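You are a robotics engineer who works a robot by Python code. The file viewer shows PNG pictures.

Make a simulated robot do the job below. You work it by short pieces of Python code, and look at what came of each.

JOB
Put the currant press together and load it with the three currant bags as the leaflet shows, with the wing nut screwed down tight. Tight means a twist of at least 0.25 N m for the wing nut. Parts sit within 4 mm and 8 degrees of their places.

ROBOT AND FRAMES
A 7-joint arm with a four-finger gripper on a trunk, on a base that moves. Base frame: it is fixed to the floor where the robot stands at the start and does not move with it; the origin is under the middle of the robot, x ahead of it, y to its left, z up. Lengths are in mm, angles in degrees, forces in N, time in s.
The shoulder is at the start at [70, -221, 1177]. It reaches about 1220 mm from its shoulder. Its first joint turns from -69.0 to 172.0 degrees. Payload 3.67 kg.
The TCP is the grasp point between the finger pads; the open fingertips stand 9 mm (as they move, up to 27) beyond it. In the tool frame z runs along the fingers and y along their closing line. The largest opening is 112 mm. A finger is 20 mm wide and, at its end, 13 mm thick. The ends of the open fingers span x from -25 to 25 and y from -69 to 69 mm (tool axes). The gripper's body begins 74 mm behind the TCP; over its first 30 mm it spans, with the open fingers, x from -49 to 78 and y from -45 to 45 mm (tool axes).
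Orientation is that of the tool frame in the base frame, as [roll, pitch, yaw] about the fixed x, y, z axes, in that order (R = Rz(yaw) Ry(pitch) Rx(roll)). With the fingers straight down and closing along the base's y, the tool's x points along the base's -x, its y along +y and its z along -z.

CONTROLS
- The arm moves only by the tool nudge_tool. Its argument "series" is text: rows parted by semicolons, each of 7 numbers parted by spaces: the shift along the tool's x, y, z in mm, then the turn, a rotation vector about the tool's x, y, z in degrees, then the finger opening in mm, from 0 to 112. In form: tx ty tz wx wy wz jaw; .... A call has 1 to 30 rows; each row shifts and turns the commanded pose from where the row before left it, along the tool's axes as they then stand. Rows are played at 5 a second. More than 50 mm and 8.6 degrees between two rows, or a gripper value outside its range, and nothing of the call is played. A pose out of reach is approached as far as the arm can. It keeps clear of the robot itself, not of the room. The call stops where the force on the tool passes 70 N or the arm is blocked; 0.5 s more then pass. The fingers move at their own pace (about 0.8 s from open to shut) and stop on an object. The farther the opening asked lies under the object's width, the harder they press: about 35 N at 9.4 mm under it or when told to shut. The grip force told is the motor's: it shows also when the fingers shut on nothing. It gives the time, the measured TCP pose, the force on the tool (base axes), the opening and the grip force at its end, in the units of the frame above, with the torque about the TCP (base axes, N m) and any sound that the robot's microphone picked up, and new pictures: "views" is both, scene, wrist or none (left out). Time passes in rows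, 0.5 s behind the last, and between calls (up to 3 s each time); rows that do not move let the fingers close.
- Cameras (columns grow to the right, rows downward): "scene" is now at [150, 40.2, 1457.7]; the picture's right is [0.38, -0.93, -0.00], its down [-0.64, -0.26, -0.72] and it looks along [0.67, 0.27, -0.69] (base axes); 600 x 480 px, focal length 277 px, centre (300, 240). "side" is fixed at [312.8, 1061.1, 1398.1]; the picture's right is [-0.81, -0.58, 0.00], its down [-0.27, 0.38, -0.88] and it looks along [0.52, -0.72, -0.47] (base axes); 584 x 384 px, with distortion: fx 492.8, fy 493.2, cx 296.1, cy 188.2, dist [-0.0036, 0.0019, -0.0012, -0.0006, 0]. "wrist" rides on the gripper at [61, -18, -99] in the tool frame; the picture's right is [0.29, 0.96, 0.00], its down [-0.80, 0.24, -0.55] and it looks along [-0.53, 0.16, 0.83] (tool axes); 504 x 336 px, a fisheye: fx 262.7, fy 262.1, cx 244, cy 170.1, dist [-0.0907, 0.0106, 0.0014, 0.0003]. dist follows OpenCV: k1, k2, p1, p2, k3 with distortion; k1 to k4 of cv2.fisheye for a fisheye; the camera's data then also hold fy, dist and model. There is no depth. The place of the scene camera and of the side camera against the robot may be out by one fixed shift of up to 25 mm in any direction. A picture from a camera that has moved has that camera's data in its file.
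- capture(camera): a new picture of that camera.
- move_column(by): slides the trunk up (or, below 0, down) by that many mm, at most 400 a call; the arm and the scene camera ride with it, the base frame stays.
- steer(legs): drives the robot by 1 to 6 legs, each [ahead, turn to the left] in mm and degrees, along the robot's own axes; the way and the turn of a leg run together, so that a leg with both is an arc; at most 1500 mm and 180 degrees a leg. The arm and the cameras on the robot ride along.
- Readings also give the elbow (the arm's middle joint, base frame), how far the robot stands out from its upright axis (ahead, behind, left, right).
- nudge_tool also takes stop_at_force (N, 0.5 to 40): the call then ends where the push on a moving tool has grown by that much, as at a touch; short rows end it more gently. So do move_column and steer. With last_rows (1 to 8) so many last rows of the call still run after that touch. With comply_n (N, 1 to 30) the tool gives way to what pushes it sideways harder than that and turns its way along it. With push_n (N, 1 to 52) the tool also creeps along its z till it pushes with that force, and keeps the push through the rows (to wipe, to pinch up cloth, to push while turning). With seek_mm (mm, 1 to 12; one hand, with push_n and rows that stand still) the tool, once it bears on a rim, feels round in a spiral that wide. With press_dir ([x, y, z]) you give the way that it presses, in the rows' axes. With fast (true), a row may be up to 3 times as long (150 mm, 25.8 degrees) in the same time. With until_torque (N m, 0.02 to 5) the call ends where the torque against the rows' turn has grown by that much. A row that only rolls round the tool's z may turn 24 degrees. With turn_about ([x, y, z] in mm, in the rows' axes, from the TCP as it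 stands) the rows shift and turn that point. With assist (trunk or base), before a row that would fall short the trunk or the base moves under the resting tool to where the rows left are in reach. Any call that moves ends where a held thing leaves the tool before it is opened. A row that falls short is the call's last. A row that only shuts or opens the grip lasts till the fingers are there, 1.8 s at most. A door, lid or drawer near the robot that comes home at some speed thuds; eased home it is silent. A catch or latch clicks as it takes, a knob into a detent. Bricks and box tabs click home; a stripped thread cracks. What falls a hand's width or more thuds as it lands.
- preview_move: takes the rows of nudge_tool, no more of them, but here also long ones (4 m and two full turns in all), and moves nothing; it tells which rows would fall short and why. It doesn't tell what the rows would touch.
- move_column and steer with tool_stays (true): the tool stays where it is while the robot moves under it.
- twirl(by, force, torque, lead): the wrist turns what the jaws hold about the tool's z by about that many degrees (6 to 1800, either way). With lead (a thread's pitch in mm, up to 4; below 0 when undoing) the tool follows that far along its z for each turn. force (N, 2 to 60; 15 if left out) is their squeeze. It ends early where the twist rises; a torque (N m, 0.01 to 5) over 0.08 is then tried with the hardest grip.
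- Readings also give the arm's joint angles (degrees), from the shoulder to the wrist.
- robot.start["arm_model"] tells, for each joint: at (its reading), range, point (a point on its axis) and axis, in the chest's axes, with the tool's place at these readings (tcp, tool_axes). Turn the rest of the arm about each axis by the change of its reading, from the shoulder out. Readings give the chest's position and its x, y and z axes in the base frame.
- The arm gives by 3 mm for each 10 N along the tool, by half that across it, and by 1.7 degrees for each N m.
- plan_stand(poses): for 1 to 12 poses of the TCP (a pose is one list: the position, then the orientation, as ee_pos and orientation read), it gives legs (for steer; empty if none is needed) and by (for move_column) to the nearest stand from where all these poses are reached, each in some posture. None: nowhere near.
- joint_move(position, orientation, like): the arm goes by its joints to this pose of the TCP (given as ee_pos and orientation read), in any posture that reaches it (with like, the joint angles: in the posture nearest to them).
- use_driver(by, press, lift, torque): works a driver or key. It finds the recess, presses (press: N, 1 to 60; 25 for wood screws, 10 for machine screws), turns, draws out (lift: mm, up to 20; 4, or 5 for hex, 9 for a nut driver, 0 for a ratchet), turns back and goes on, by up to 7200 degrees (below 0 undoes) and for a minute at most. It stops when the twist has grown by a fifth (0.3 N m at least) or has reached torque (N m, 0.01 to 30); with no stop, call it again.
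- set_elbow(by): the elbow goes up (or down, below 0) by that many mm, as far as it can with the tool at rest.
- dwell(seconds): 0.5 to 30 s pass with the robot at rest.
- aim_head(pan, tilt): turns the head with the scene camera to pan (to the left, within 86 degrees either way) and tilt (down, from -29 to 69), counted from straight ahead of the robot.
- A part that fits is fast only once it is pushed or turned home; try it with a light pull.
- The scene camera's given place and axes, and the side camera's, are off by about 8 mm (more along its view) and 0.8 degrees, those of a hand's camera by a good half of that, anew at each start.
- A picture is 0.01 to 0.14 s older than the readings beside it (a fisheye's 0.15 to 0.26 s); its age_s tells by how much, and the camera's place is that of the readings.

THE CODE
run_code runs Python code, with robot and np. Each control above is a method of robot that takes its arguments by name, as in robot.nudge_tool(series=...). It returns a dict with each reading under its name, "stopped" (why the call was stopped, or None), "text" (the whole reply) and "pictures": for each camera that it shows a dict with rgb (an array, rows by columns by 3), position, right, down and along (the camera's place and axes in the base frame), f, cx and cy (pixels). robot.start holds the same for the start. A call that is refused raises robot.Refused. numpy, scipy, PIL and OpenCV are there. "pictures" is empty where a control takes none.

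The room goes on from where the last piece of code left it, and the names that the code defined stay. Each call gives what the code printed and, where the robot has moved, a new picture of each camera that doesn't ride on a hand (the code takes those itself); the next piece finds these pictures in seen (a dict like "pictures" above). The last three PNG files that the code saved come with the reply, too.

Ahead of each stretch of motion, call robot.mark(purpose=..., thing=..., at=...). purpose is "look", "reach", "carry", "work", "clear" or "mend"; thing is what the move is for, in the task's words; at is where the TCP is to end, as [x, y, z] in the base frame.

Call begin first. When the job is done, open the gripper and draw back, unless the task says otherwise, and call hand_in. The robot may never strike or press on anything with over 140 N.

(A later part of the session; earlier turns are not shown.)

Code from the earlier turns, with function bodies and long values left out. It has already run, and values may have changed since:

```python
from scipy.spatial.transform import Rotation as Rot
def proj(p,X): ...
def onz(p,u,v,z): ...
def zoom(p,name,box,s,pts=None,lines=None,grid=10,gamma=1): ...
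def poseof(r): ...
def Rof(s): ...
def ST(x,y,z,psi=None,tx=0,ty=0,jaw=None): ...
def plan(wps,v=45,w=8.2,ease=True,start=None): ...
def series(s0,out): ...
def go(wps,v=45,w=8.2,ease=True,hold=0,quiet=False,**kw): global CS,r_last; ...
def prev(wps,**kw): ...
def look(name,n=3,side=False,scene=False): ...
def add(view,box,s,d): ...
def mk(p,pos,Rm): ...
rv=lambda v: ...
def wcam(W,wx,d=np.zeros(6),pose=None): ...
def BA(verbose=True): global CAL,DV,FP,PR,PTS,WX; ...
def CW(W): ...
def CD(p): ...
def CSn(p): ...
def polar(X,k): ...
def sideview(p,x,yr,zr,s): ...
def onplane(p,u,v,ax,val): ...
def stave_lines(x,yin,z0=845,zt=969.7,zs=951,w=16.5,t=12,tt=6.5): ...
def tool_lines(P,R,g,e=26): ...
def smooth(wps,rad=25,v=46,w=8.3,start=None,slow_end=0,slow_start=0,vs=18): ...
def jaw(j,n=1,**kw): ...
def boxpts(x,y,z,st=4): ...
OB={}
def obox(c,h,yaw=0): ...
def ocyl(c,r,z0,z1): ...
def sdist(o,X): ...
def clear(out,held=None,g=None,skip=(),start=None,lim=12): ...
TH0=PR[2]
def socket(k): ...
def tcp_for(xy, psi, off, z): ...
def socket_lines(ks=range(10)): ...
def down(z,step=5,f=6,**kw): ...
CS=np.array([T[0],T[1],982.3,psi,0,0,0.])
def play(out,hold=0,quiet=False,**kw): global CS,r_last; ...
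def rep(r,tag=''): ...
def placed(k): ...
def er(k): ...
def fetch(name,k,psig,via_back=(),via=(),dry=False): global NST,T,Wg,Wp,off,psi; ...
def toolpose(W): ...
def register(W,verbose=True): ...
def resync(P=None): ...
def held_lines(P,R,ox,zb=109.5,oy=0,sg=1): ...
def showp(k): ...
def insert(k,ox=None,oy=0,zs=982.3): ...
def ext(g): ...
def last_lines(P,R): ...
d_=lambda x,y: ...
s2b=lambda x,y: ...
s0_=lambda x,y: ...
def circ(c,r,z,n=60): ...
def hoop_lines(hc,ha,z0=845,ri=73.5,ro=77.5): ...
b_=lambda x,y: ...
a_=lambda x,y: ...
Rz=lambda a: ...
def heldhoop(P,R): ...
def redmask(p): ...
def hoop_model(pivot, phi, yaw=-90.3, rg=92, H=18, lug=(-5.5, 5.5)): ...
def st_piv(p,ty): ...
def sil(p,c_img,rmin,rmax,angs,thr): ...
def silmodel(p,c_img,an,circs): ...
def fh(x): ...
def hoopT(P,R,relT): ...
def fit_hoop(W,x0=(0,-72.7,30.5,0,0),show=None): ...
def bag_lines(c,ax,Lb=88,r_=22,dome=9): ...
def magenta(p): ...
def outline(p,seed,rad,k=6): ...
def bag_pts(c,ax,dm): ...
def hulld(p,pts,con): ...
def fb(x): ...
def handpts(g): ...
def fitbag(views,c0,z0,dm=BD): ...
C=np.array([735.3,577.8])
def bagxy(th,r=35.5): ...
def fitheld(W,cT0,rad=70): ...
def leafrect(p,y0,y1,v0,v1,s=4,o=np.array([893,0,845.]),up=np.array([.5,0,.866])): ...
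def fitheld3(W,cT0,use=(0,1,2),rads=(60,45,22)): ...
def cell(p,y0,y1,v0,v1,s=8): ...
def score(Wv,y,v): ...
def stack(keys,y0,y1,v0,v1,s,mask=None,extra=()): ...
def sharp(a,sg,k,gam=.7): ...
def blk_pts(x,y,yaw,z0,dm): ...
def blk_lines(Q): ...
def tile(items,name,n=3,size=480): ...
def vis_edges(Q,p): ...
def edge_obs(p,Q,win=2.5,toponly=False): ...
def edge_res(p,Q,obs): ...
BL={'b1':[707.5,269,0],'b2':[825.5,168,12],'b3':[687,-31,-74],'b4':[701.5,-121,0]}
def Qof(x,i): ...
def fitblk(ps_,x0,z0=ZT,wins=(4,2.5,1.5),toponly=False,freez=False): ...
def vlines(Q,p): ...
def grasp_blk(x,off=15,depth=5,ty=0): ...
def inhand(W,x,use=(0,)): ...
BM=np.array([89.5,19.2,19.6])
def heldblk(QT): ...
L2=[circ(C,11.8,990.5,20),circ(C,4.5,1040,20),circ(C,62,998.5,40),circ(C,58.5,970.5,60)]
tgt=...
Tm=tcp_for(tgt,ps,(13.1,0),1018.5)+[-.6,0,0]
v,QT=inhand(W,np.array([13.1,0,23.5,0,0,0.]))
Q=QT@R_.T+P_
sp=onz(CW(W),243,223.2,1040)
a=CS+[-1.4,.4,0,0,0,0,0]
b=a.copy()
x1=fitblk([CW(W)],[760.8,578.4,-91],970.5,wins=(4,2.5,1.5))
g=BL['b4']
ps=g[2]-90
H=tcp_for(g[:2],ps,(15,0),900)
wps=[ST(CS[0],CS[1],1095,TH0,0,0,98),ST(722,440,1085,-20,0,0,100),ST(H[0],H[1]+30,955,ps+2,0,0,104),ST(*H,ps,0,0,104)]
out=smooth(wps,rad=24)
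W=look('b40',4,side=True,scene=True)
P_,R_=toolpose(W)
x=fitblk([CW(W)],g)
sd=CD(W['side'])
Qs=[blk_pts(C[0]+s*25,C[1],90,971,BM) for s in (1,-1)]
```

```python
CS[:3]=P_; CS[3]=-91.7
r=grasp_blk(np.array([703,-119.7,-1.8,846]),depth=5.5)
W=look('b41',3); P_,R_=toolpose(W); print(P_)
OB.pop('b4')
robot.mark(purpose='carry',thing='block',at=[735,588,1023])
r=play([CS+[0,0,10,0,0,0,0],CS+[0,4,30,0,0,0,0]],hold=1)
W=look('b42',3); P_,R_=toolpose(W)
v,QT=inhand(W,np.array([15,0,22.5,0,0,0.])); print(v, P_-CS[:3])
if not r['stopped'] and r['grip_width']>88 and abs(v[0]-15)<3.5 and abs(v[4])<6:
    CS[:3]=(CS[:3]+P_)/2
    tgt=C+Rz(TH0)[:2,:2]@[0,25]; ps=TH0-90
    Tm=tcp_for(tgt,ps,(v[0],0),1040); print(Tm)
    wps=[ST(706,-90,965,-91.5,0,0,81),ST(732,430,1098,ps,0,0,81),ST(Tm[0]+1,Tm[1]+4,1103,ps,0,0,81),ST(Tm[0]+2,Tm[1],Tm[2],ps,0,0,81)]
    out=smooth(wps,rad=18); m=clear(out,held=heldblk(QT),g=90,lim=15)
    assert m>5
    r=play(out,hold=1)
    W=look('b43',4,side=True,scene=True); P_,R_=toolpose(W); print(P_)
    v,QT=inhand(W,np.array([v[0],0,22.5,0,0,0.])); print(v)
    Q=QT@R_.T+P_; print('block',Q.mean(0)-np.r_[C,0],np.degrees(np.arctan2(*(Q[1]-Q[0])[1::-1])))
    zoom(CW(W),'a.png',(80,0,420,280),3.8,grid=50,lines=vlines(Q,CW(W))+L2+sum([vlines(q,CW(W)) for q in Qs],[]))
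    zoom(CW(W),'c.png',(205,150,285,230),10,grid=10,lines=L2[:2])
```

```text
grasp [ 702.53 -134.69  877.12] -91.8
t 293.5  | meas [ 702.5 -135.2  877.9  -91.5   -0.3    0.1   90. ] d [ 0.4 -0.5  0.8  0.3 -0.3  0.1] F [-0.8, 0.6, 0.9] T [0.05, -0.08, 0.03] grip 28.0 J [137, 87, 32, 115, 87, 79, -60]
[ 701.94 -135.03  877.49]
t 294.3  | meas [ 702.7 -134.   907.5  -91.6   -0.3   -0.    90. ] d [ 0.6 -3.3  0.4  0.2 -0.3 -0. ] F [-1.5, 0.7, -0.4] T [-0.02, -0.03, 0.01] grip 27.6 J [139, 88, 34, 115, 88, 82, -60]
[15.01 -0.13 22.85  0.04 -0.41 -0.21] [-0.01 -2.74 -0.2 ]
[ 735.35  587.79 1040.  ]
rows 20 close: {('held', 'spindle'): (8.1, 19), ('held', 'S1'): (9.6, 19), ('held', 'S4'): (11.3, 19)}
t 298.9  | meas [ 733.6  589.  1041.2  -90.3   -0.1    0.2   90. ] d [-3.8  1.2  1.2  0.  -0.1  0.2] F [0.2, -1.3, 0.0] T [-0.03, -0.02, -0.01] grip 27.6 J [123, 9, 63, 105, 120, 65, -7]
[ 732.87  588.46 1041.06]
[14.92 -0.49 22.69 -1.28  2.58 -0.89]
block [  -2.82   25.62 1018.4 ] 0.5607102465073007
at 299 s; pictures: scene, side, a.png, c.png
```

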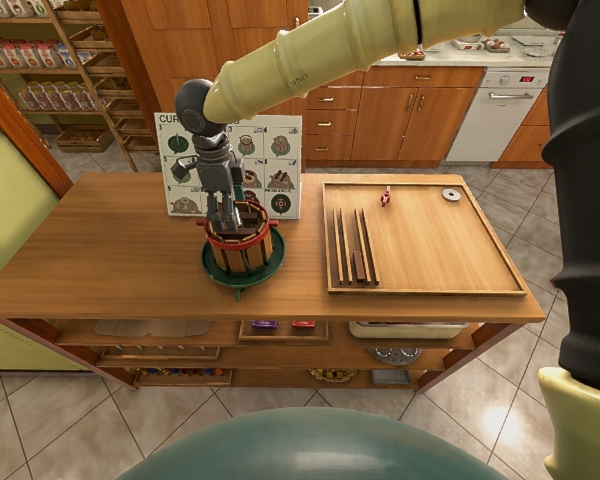

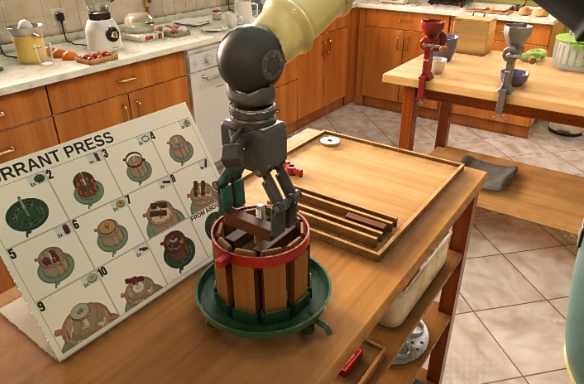

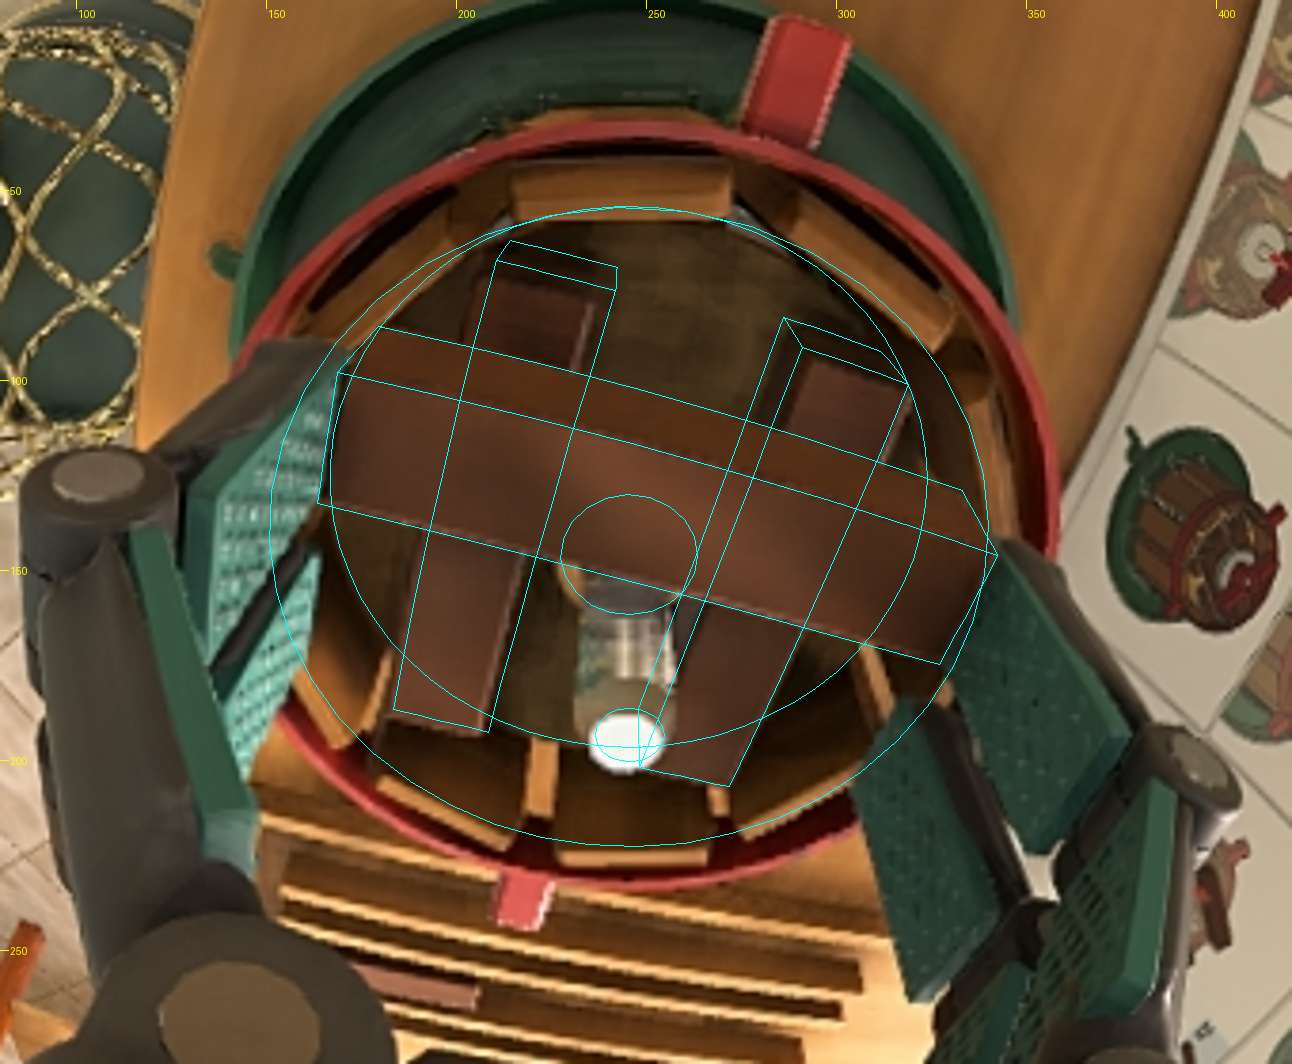

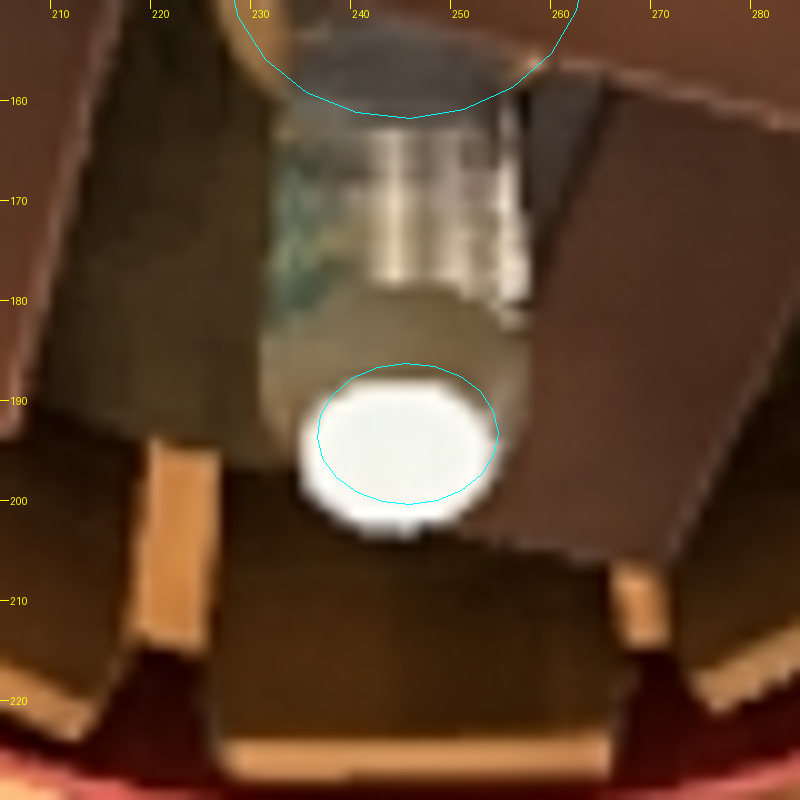

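```python
sp=onz(CW(W),244.8,195.4,1040); print(sp[:2]-C)
CS[:3]=P_-np.r_[sp[:2]-C,0]
Tm=tcp_for(tgt,ps,(14.9,-.2),1019)+[-.8,0,0]; print(CS,Tm)
robot.mark(purpose='carry',thing='block',at=[735,588,1023])
a=CS.copy(); g=ST(*Tm,ps,0,0,81)
out=[a+(g-a)*np.array([f,f,h,f,1,1,1]) for f,h in ((.7,.15),(1,.36),(1,.55),(1,.68),(1,.79),(1,.9),(1,1))]
r=play(out,stop_at_force=2.5)
W=look('b44',4,side=True,scene=True); P_,R_=toolpose(W); print(P_)
v,QT=inhand(W,np.array([14.9,0,22.7,0,0,0.])); print(v)
Q=QT@R_.T+P_; print('block',Q.mean(0)-np.r_[C,0],np.degrees(np.arctan2(*(Q[1]-Q[0])[1::-1])))
zoom(CW(W),'a.png',(80,0,420,280),3.8,grid=50,lines=vlines(Q,CW(W))+L2+sum([vlines(q,CW(W)) for q in Qs],[]))
zoom(CW(W),'c.png',(200,170,280,250),10,grid=10,lines=L2[:2])
```

```text
[-0.13 -1.27]
[ 733.    589.73 1041.06  -90.3     0.      0.     81.  ] [ 734.75  587.9  1019.  ]
t 300.8 stopped in row 7: the force on the tool changed by as much a | meas [ 734.7  586.2 1023.2  -90.3   -0.2    0.2   90. ] d [-0.1 -1.7  0.   0.  -0.2  0.2] F [-0.4, -0.2, 0.6] T [-0.02, -0.06, 0.01] grip 28.0 J [122, 9, 62, 105, 118, 63, -7]
[ 734.96  586.65 1022.74]
[15.34 -1.76 21.69 -1.63  1.09 -1.11]
block [  -1.97   24.23 1001.06] 0.7875860562206817
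at 301 s; pictures: scene, side, a.png, c.png
```

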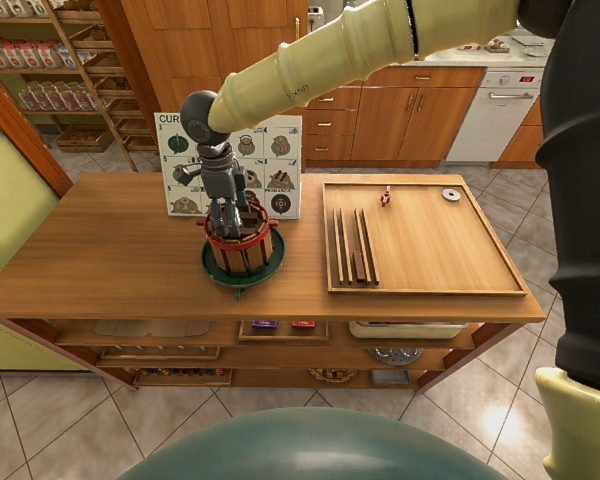

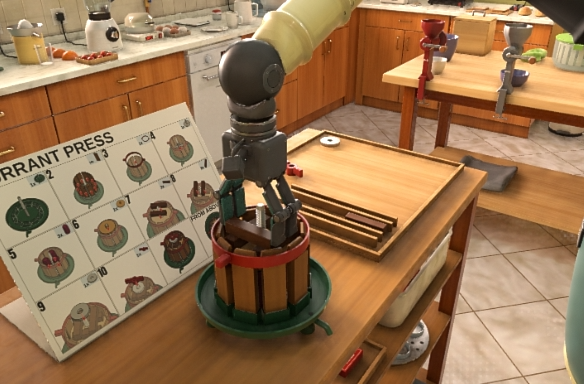

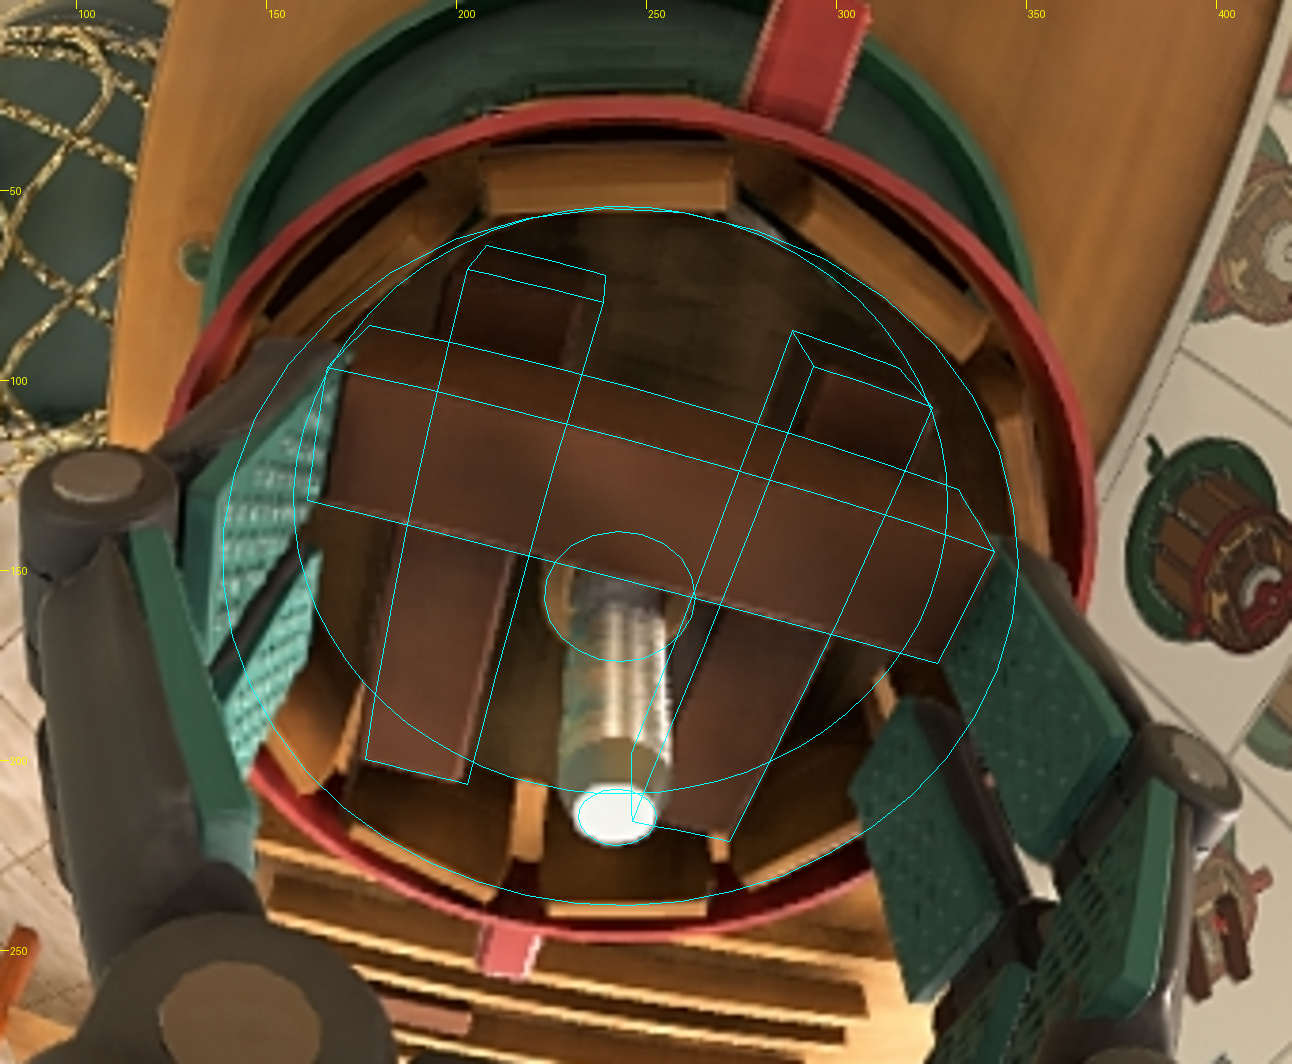

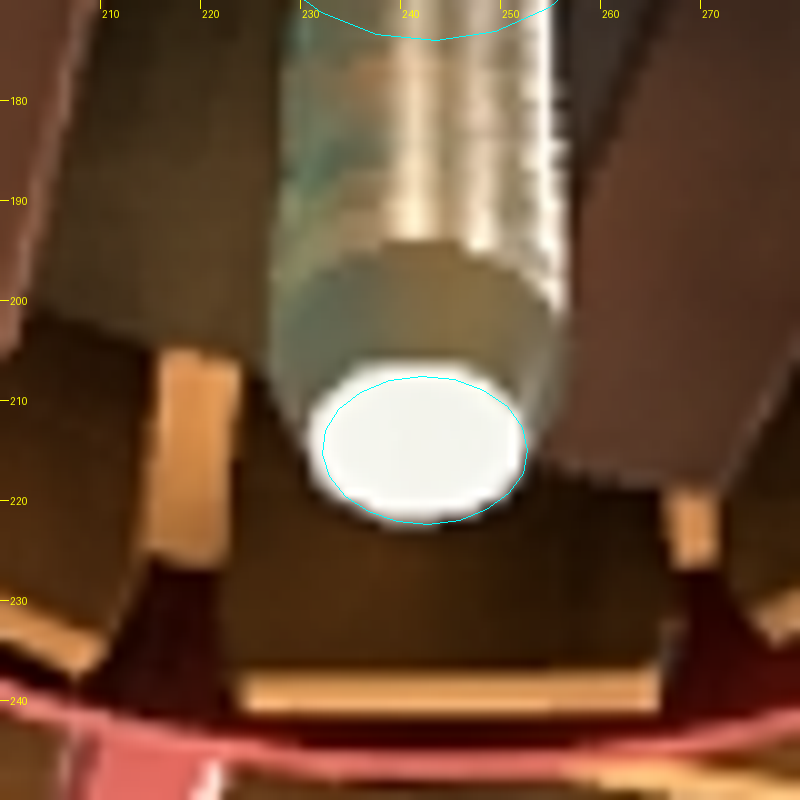

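```python
robot.mark(purpose='clear',thing='block',at=[735,587,1090])
r=jaw(100,1)
CS[:3]=(P_+CS[:3])/2
OB['B3']=obox([735,602,1000.6],[45,9.6,9.8],0)
def tilt_pose(xy,yaw,ztop,ty=20,e=17.9,dK=7.5,ins=10.6):
    s=ST(0,0,0,yaw-90,0,ty,104); R=Rof(s)
    K=np.r_[np.array(xy)+Rz(yaw)[:2,:2]@[0,-ins],ztop-dK]; s[:3]=K-R@[-24.7,0,e]; return s
g=BL['b1']; sG=tilt_pose(g[:2],g[2],866); print(sG)
sH=sG+[0,0,24,0,0,0,0]
wps=[ST(CS[0],CS[1],1090,-90.3,0,0,100),ST(722,420,1075,-89,0,8,102),sH+[0,12,55,0,0,0,0],sH]
out=smooth(wps,rad=22); m=clear(out,lim=12,skip=('B3',)); print(prev(wps))
robot.mark(purpose='reach',thing='block',at=sG[:3].round().tolist())
r=play(out,hold=1)
W=look('b10',4,side=True,scene=True); P_,R_=toolpose(W); print(P_)
x=fitblk([CW(W)],g,toponly=True); print(x, fitblk([CW(W)],g,freez=True,toponly=True))
RL=[np.linspace([655,y+d,866.6],[935,y+d,866.6],20) for y in (229,249,299,319) for d in (-3,3)]
zoom(CW(W),'a.png',(0,0,504,336),2.6,grid=50,lines=vlines(blk_pts(*x,BM),CW(W))+RL)
sd=CD(W['side']); sc=CSn(W['scene'])
zoom(sd,'b.png',(205,185,325,290),9,grid=50,lines=vlines(blk_pts(C[0],C[1]+25,TH0,990.6,BM),sd),gamma=.7)
zoom(sc,'c.png',(325,215,405,300),11,grid=50,lines=RL+tool_lines(P_,R_,104,ext(104)),gamma=.8)
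```

```text
t 301.4  | meas [ 735.5  587.6 1022.9  -90.3   -0.2    0.2  100. ] d [ 0.7 -0.3 -0.3  0.  -0.2  0.2] F [-0.4, 0.1, -0.2] T [0.0, -0.01, 0.0] grip 0.1 J [122, 9, 62, 105, 118, 63, -7]
[708.26 276.86 883.77 -88.19   0.    20.   104.  ]
rows 12 close: {}
every row is in reach
t 304.5  | meas [709.7 276.2 909.  -87.8  -0.4  19.9 103.6] d [ 1.4 -0.7  1.2  0.4 -0.4 -0.1] F [0.0, 0.5, -0.1] T [0.0, 0.02, -0.02] grip 0.2 J [116, 53, 51, 127, 102, 49, -28]
[710.1  276.91 907.8 ]
[709.75 271.27   1.47 846.52] [709.88 270.87   1.5  844.59]
at 304 s; pictures: scene, side, a.png, b.png, c.png
```

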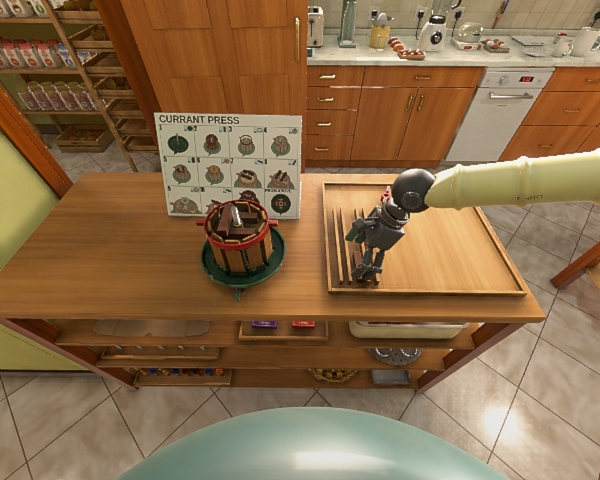

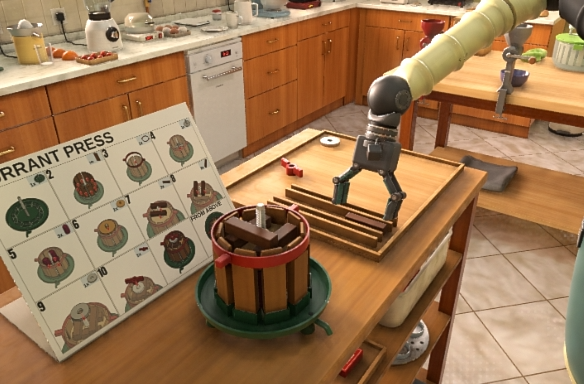

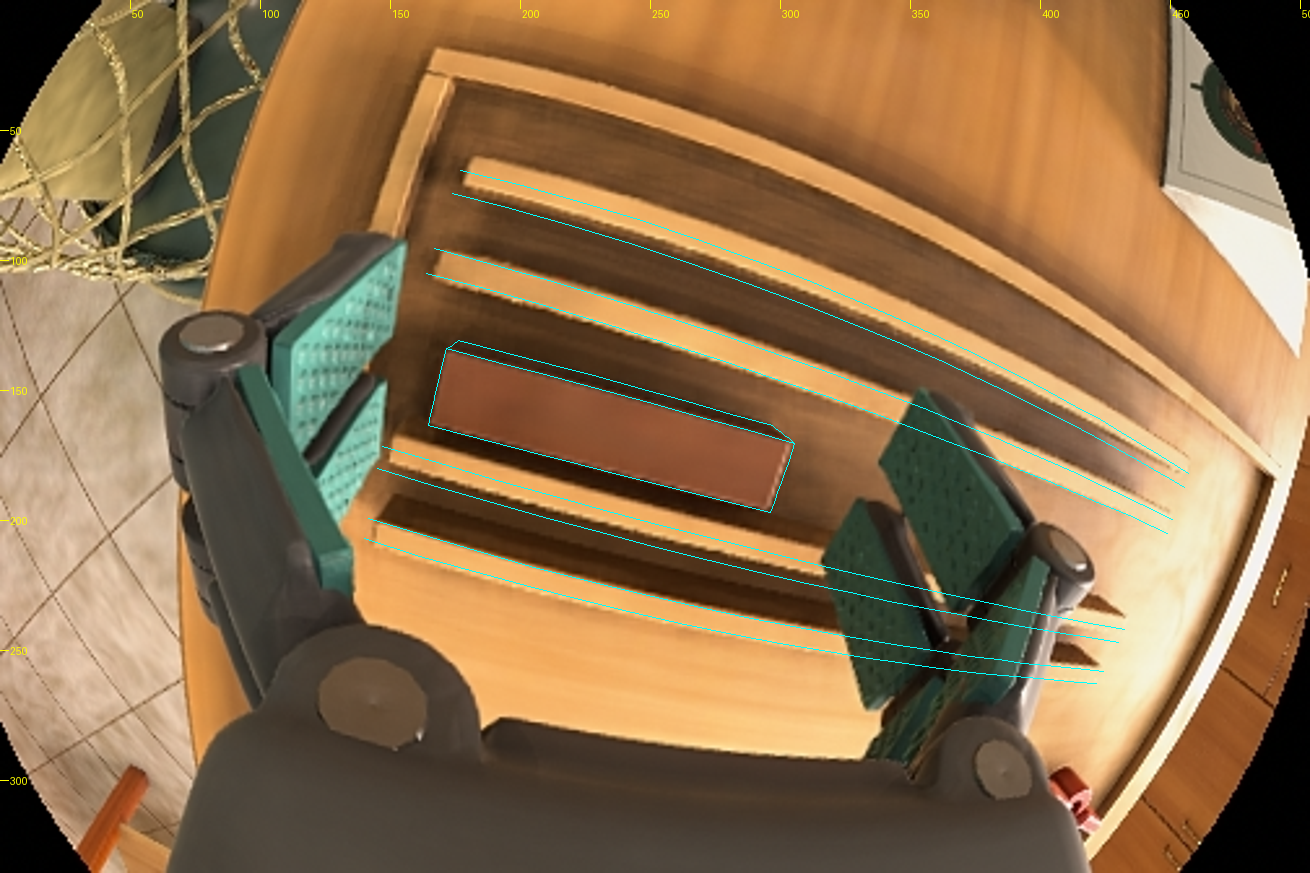

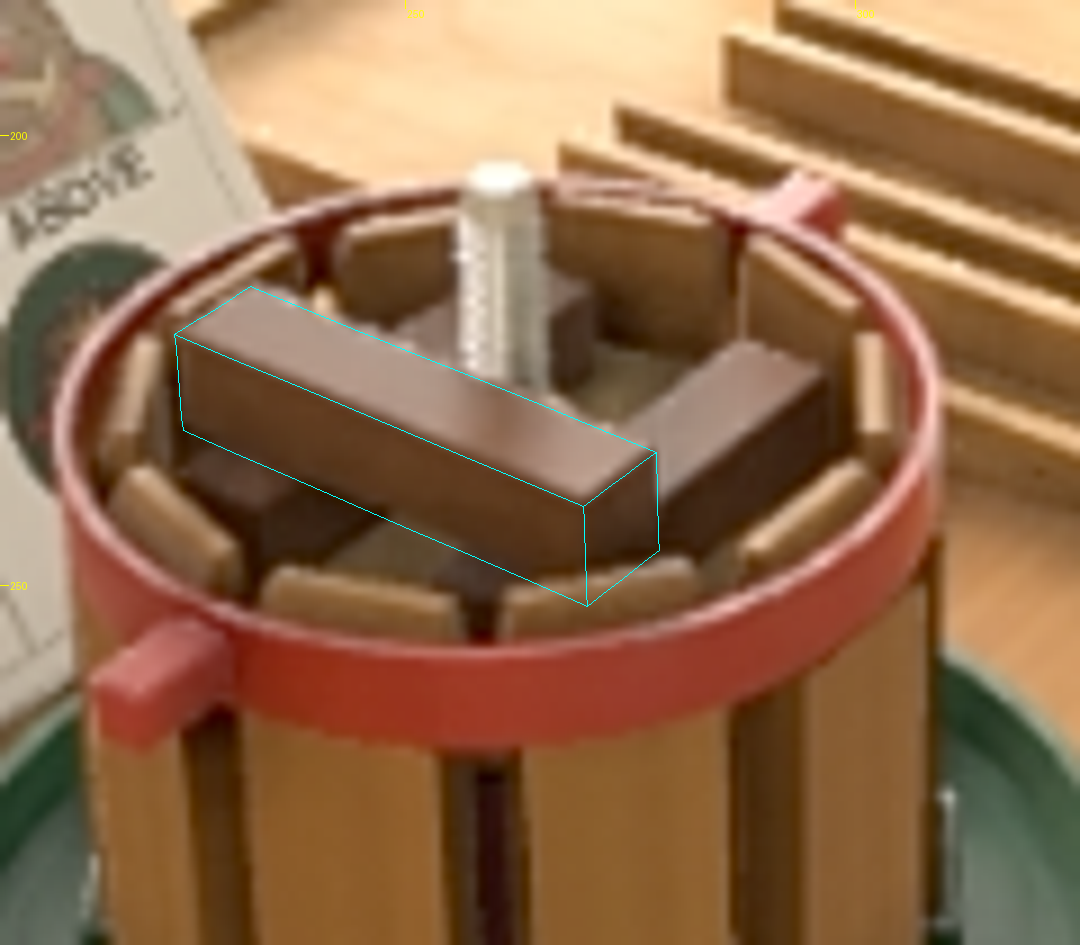

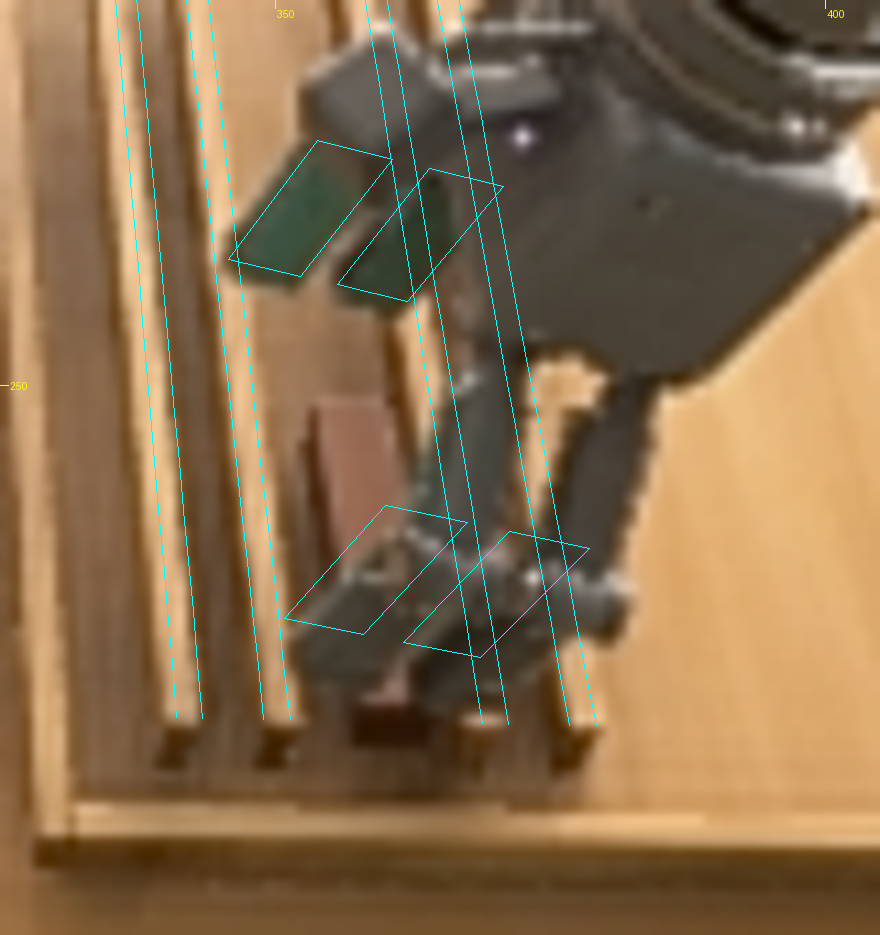

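```python
CS[:3]=P_; CS[3]=-87.8
sG=tilt_pose([709.8,271.1],1.5,865.7,ins=9); sG[0]-=.4; sG[6]=100; print(sG)
a=CS.copy(); out=[a+(sG-a)*np.array([f,f,h,f,1,1,h]) for f,h in ((.7,.2),(1,.4),(1,.6),(1,.8),(1,1))]
r=play(out,stop_at_force=4)
if not r['stopped']:
    r=jaw(81,2)
W=look('b11',3); P_,R_=toolpose(W); print(P_)
Qw=blk_pts(709.8,271.1,1.5,846.1,BM); cTb=R_.T@(Qw.mean(0)-P_); print(cTb)
v0,QT=inhand(W,np.r_[cTb[0],0,cTb[2],0,-20,0.]); print(v0)
zoom(CW(W),'a.png',(90,70,400,270),4,grid=50,lines=vlines(QT@R_.T+P_,CW(W)))
if not r['stopped'] and 88<r['grip_width']<92:
    OB.pop('b1')
    robot.mark(purpose='carry',thing='block',at=[735,560,1028])
    r=play([CS+[0,0,10,0,0,0,0],CS+[0,2,30,0,0,0,0]],hold=1)
    W=look('b12',3,side=True); P_,R_=toolpose(W)
    v,QT=inhand(W,np.r_[cTb[0],0,cTb[2],0,-20,0.]); print(v, P_-CS[:3])
    zoom(CW(W),'b.png',(90,70,400,270),4,grid=50,lines=vlines(QT@R_.T+P_,CW(W)))
    zoom(CD(W['side']),'c.png',(320,170,410,250),11,grid=50,lines=vlines(QT@R_.T+P_,CD(W['side'])))
```

```text
[709.19 279.19 883.47 -88.5    0.    20.   100.  ]
t 306.0  | meas [708.3 279.3 884.2 -88.7  -0.3  20.  100.7] d [-0.9  0.1  0.7 -0.2 -0.3  0. ] F [0.6, 0.9, -0.5] T [0.01, 0.01, -0.03] grip 0.1 J [114, 52, 50, 126, 99, 46, -26]
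t 306.7  | meas [708.1 278.3 885.4 -88.8  -0.3  20.   89.9] d [-1.1 -0.9  1.9 -0.3 -0.3  0. ] F [-1.0, -1.6, 3.9] T [-0.02, 0.02, -0.03] grip 29.0 J [114, 52, 50, 126, 99, 46, -26]
[707.97 278.87 884.39]
[-17.07   1.56  24.12]
[-18.    -0.26  24.33  -0.04 -18.22  -0.12]
t 307.7  | meas [707.9 280.5 912.2 -88.7  -0.2  20.   89.9] d [-1.3 -0.7 -1.3 -0.2 -0.2  0. ] F [0.5, -0.6, 0.5] T [0.03, 0.02, -0.02] grip 29.3 J [116, 53, 51, 127, 102, 48, -26]
[-19.11  -0.15  26.04  -1.26 -17.5   -0.63] [-0.99 -0.67 -2.01]
at 308 s; pictures: scene, side, a.png, b.png, c.png
```

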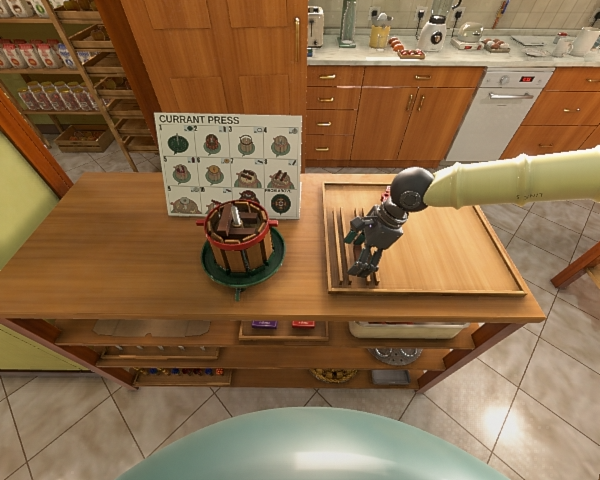

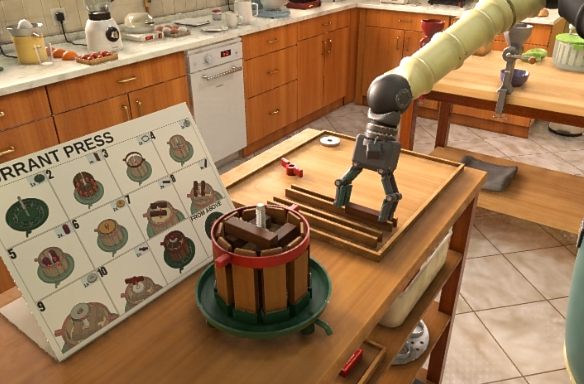

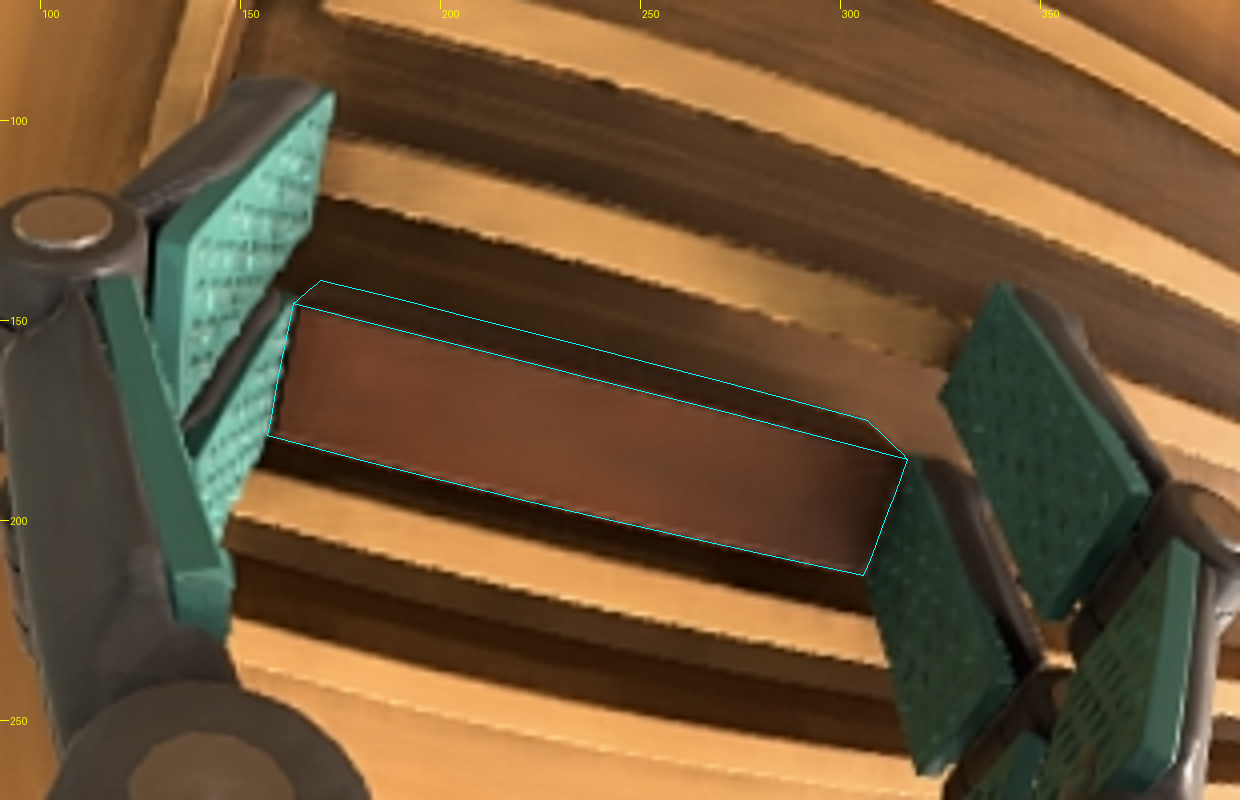

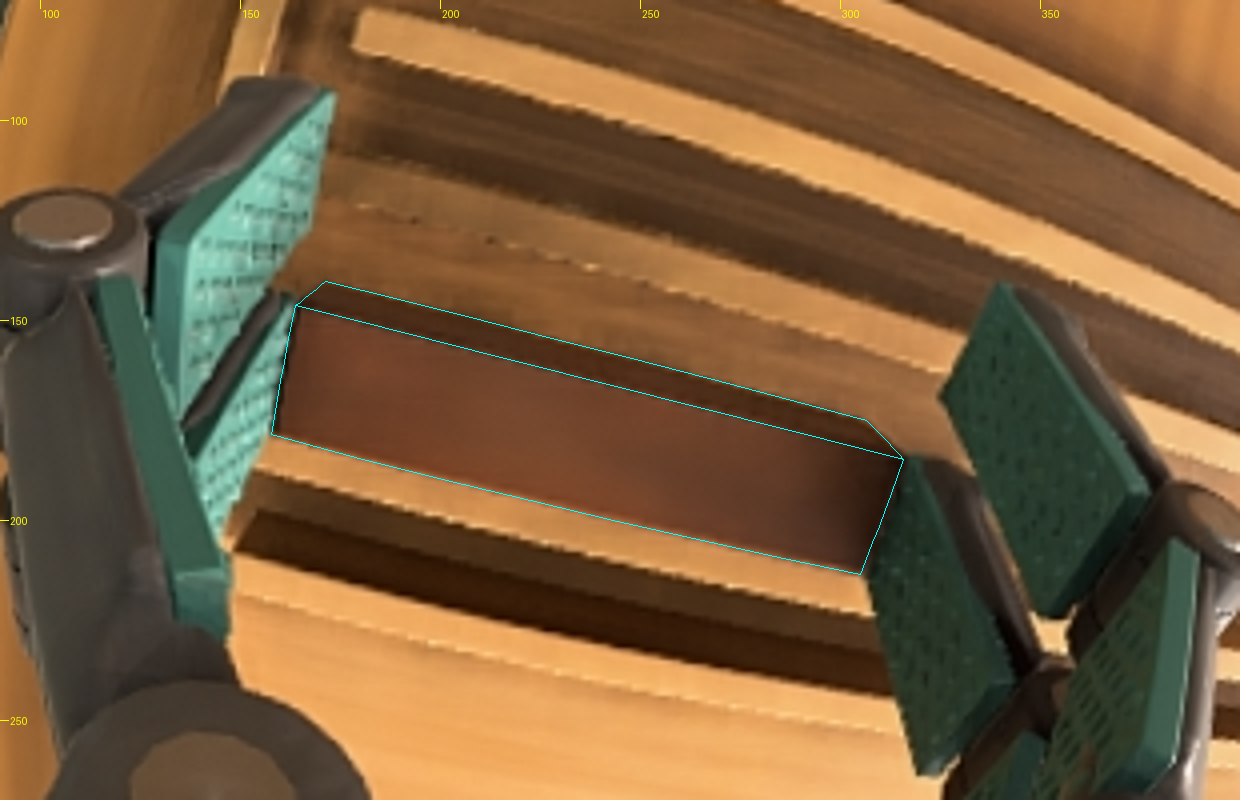

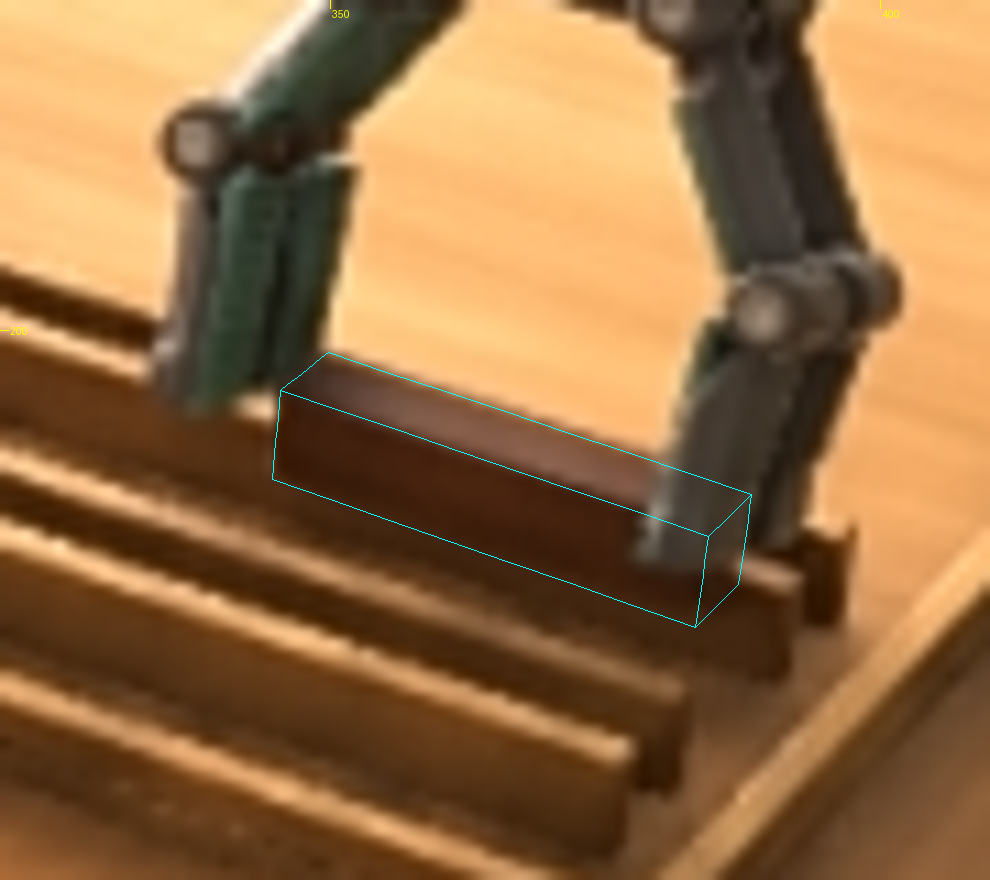

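```python
CS[:3]=(CS[:3]+P_)/2
cTb=np.array([-18,0,24.4]); tgt=C+Rz(TH0)[:2,:2]@[0,-25]; ps=TH0-90
RE=Rof(ST(0,0,0,ps,0,20,81)); TE=np.r_[tgt,1000.4]-RE@cTb; print(TE)
QT=blk_pts(0,0,0,-BM[2]/2,BM)@(Rot.from_rotvec(np.radians([0,-20,0])).as_matrix()@np.array([[0,1,0],[1,0,0],[0,0,-1.]])).T+cTb
wps=[ST(712,310,985,-89,0,20,81),ST(733,440,1068,ps,0,20,81),ST(*(TE+[1.5,-8,40]),ps,0,20,81),ST(*(TE+[1.5,-1,16]),ps,0,20,81)]
out=smooth(wps,rad=16); m=clear(out,held=heldblk(QT),g=90,lim=15)
assert m>5
r=play(out,hold=1)
W=look('b13',4,side=True,scene=True); P_,R_=toolpose(W); print(P_)
v,QT=inhand(W,np.r_[cTb,0,-20,0]); print(v)
Q=QT@R_.T+P_; print('block',Q.mean(0)-np.r_[C,0],np.degrees(np.arctan2(*(Q[1]-Q[0])[1::-1])))
Q3=blk_pts(C[0],C[1]+25,TH0,990.6,BM)
zoom(CW(W),'a.png',(80,0,420,280),3.8,grid=50,lines=vlines(Q,CW(W))+L2+sum([vlines(q,CW(W)) for q in Qs+[Q3]],[]))
uv=proj(CW(W),[np.r_[C,1040]])[0].astype(int)
zoom(CW(W),'c.png',(uv[0]-40,uv[1]-40,uv[0]+40,uv[1]+40),10,grid=10,lines=L2[:2])
```

```text
[ 735.21  561.37 1029.48]
rows 10 close: {('held', 'S9'): (8.9, 9), ('held', 'spindle'): (9.3, 9), ('held', 'S6'): (10.2, 9), ('held', 'rails'): (14.2, 0)}
t 310.1  | meas [ 738.7  560.  1046.5  -90.5   -0.3   20.2   89.9] d [ 2.  -0.4  1.  -0.2 -0.3  0.2] F [-0.1, 0.7, 0.0] T [0.03, 0.03, 0.04] grip 29.1 J [120, 22, 65, 113, 115, 49, -9]
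[ 737.86  560.08 1046.6 ]
[-18.21  -0.11  24.55  -0.19 -17.63  -0.23]
block [   2.48  -26.38 1017.29] -0.2512179582308806
at 310 s; pictures: scene, side, a.png, c.png
```

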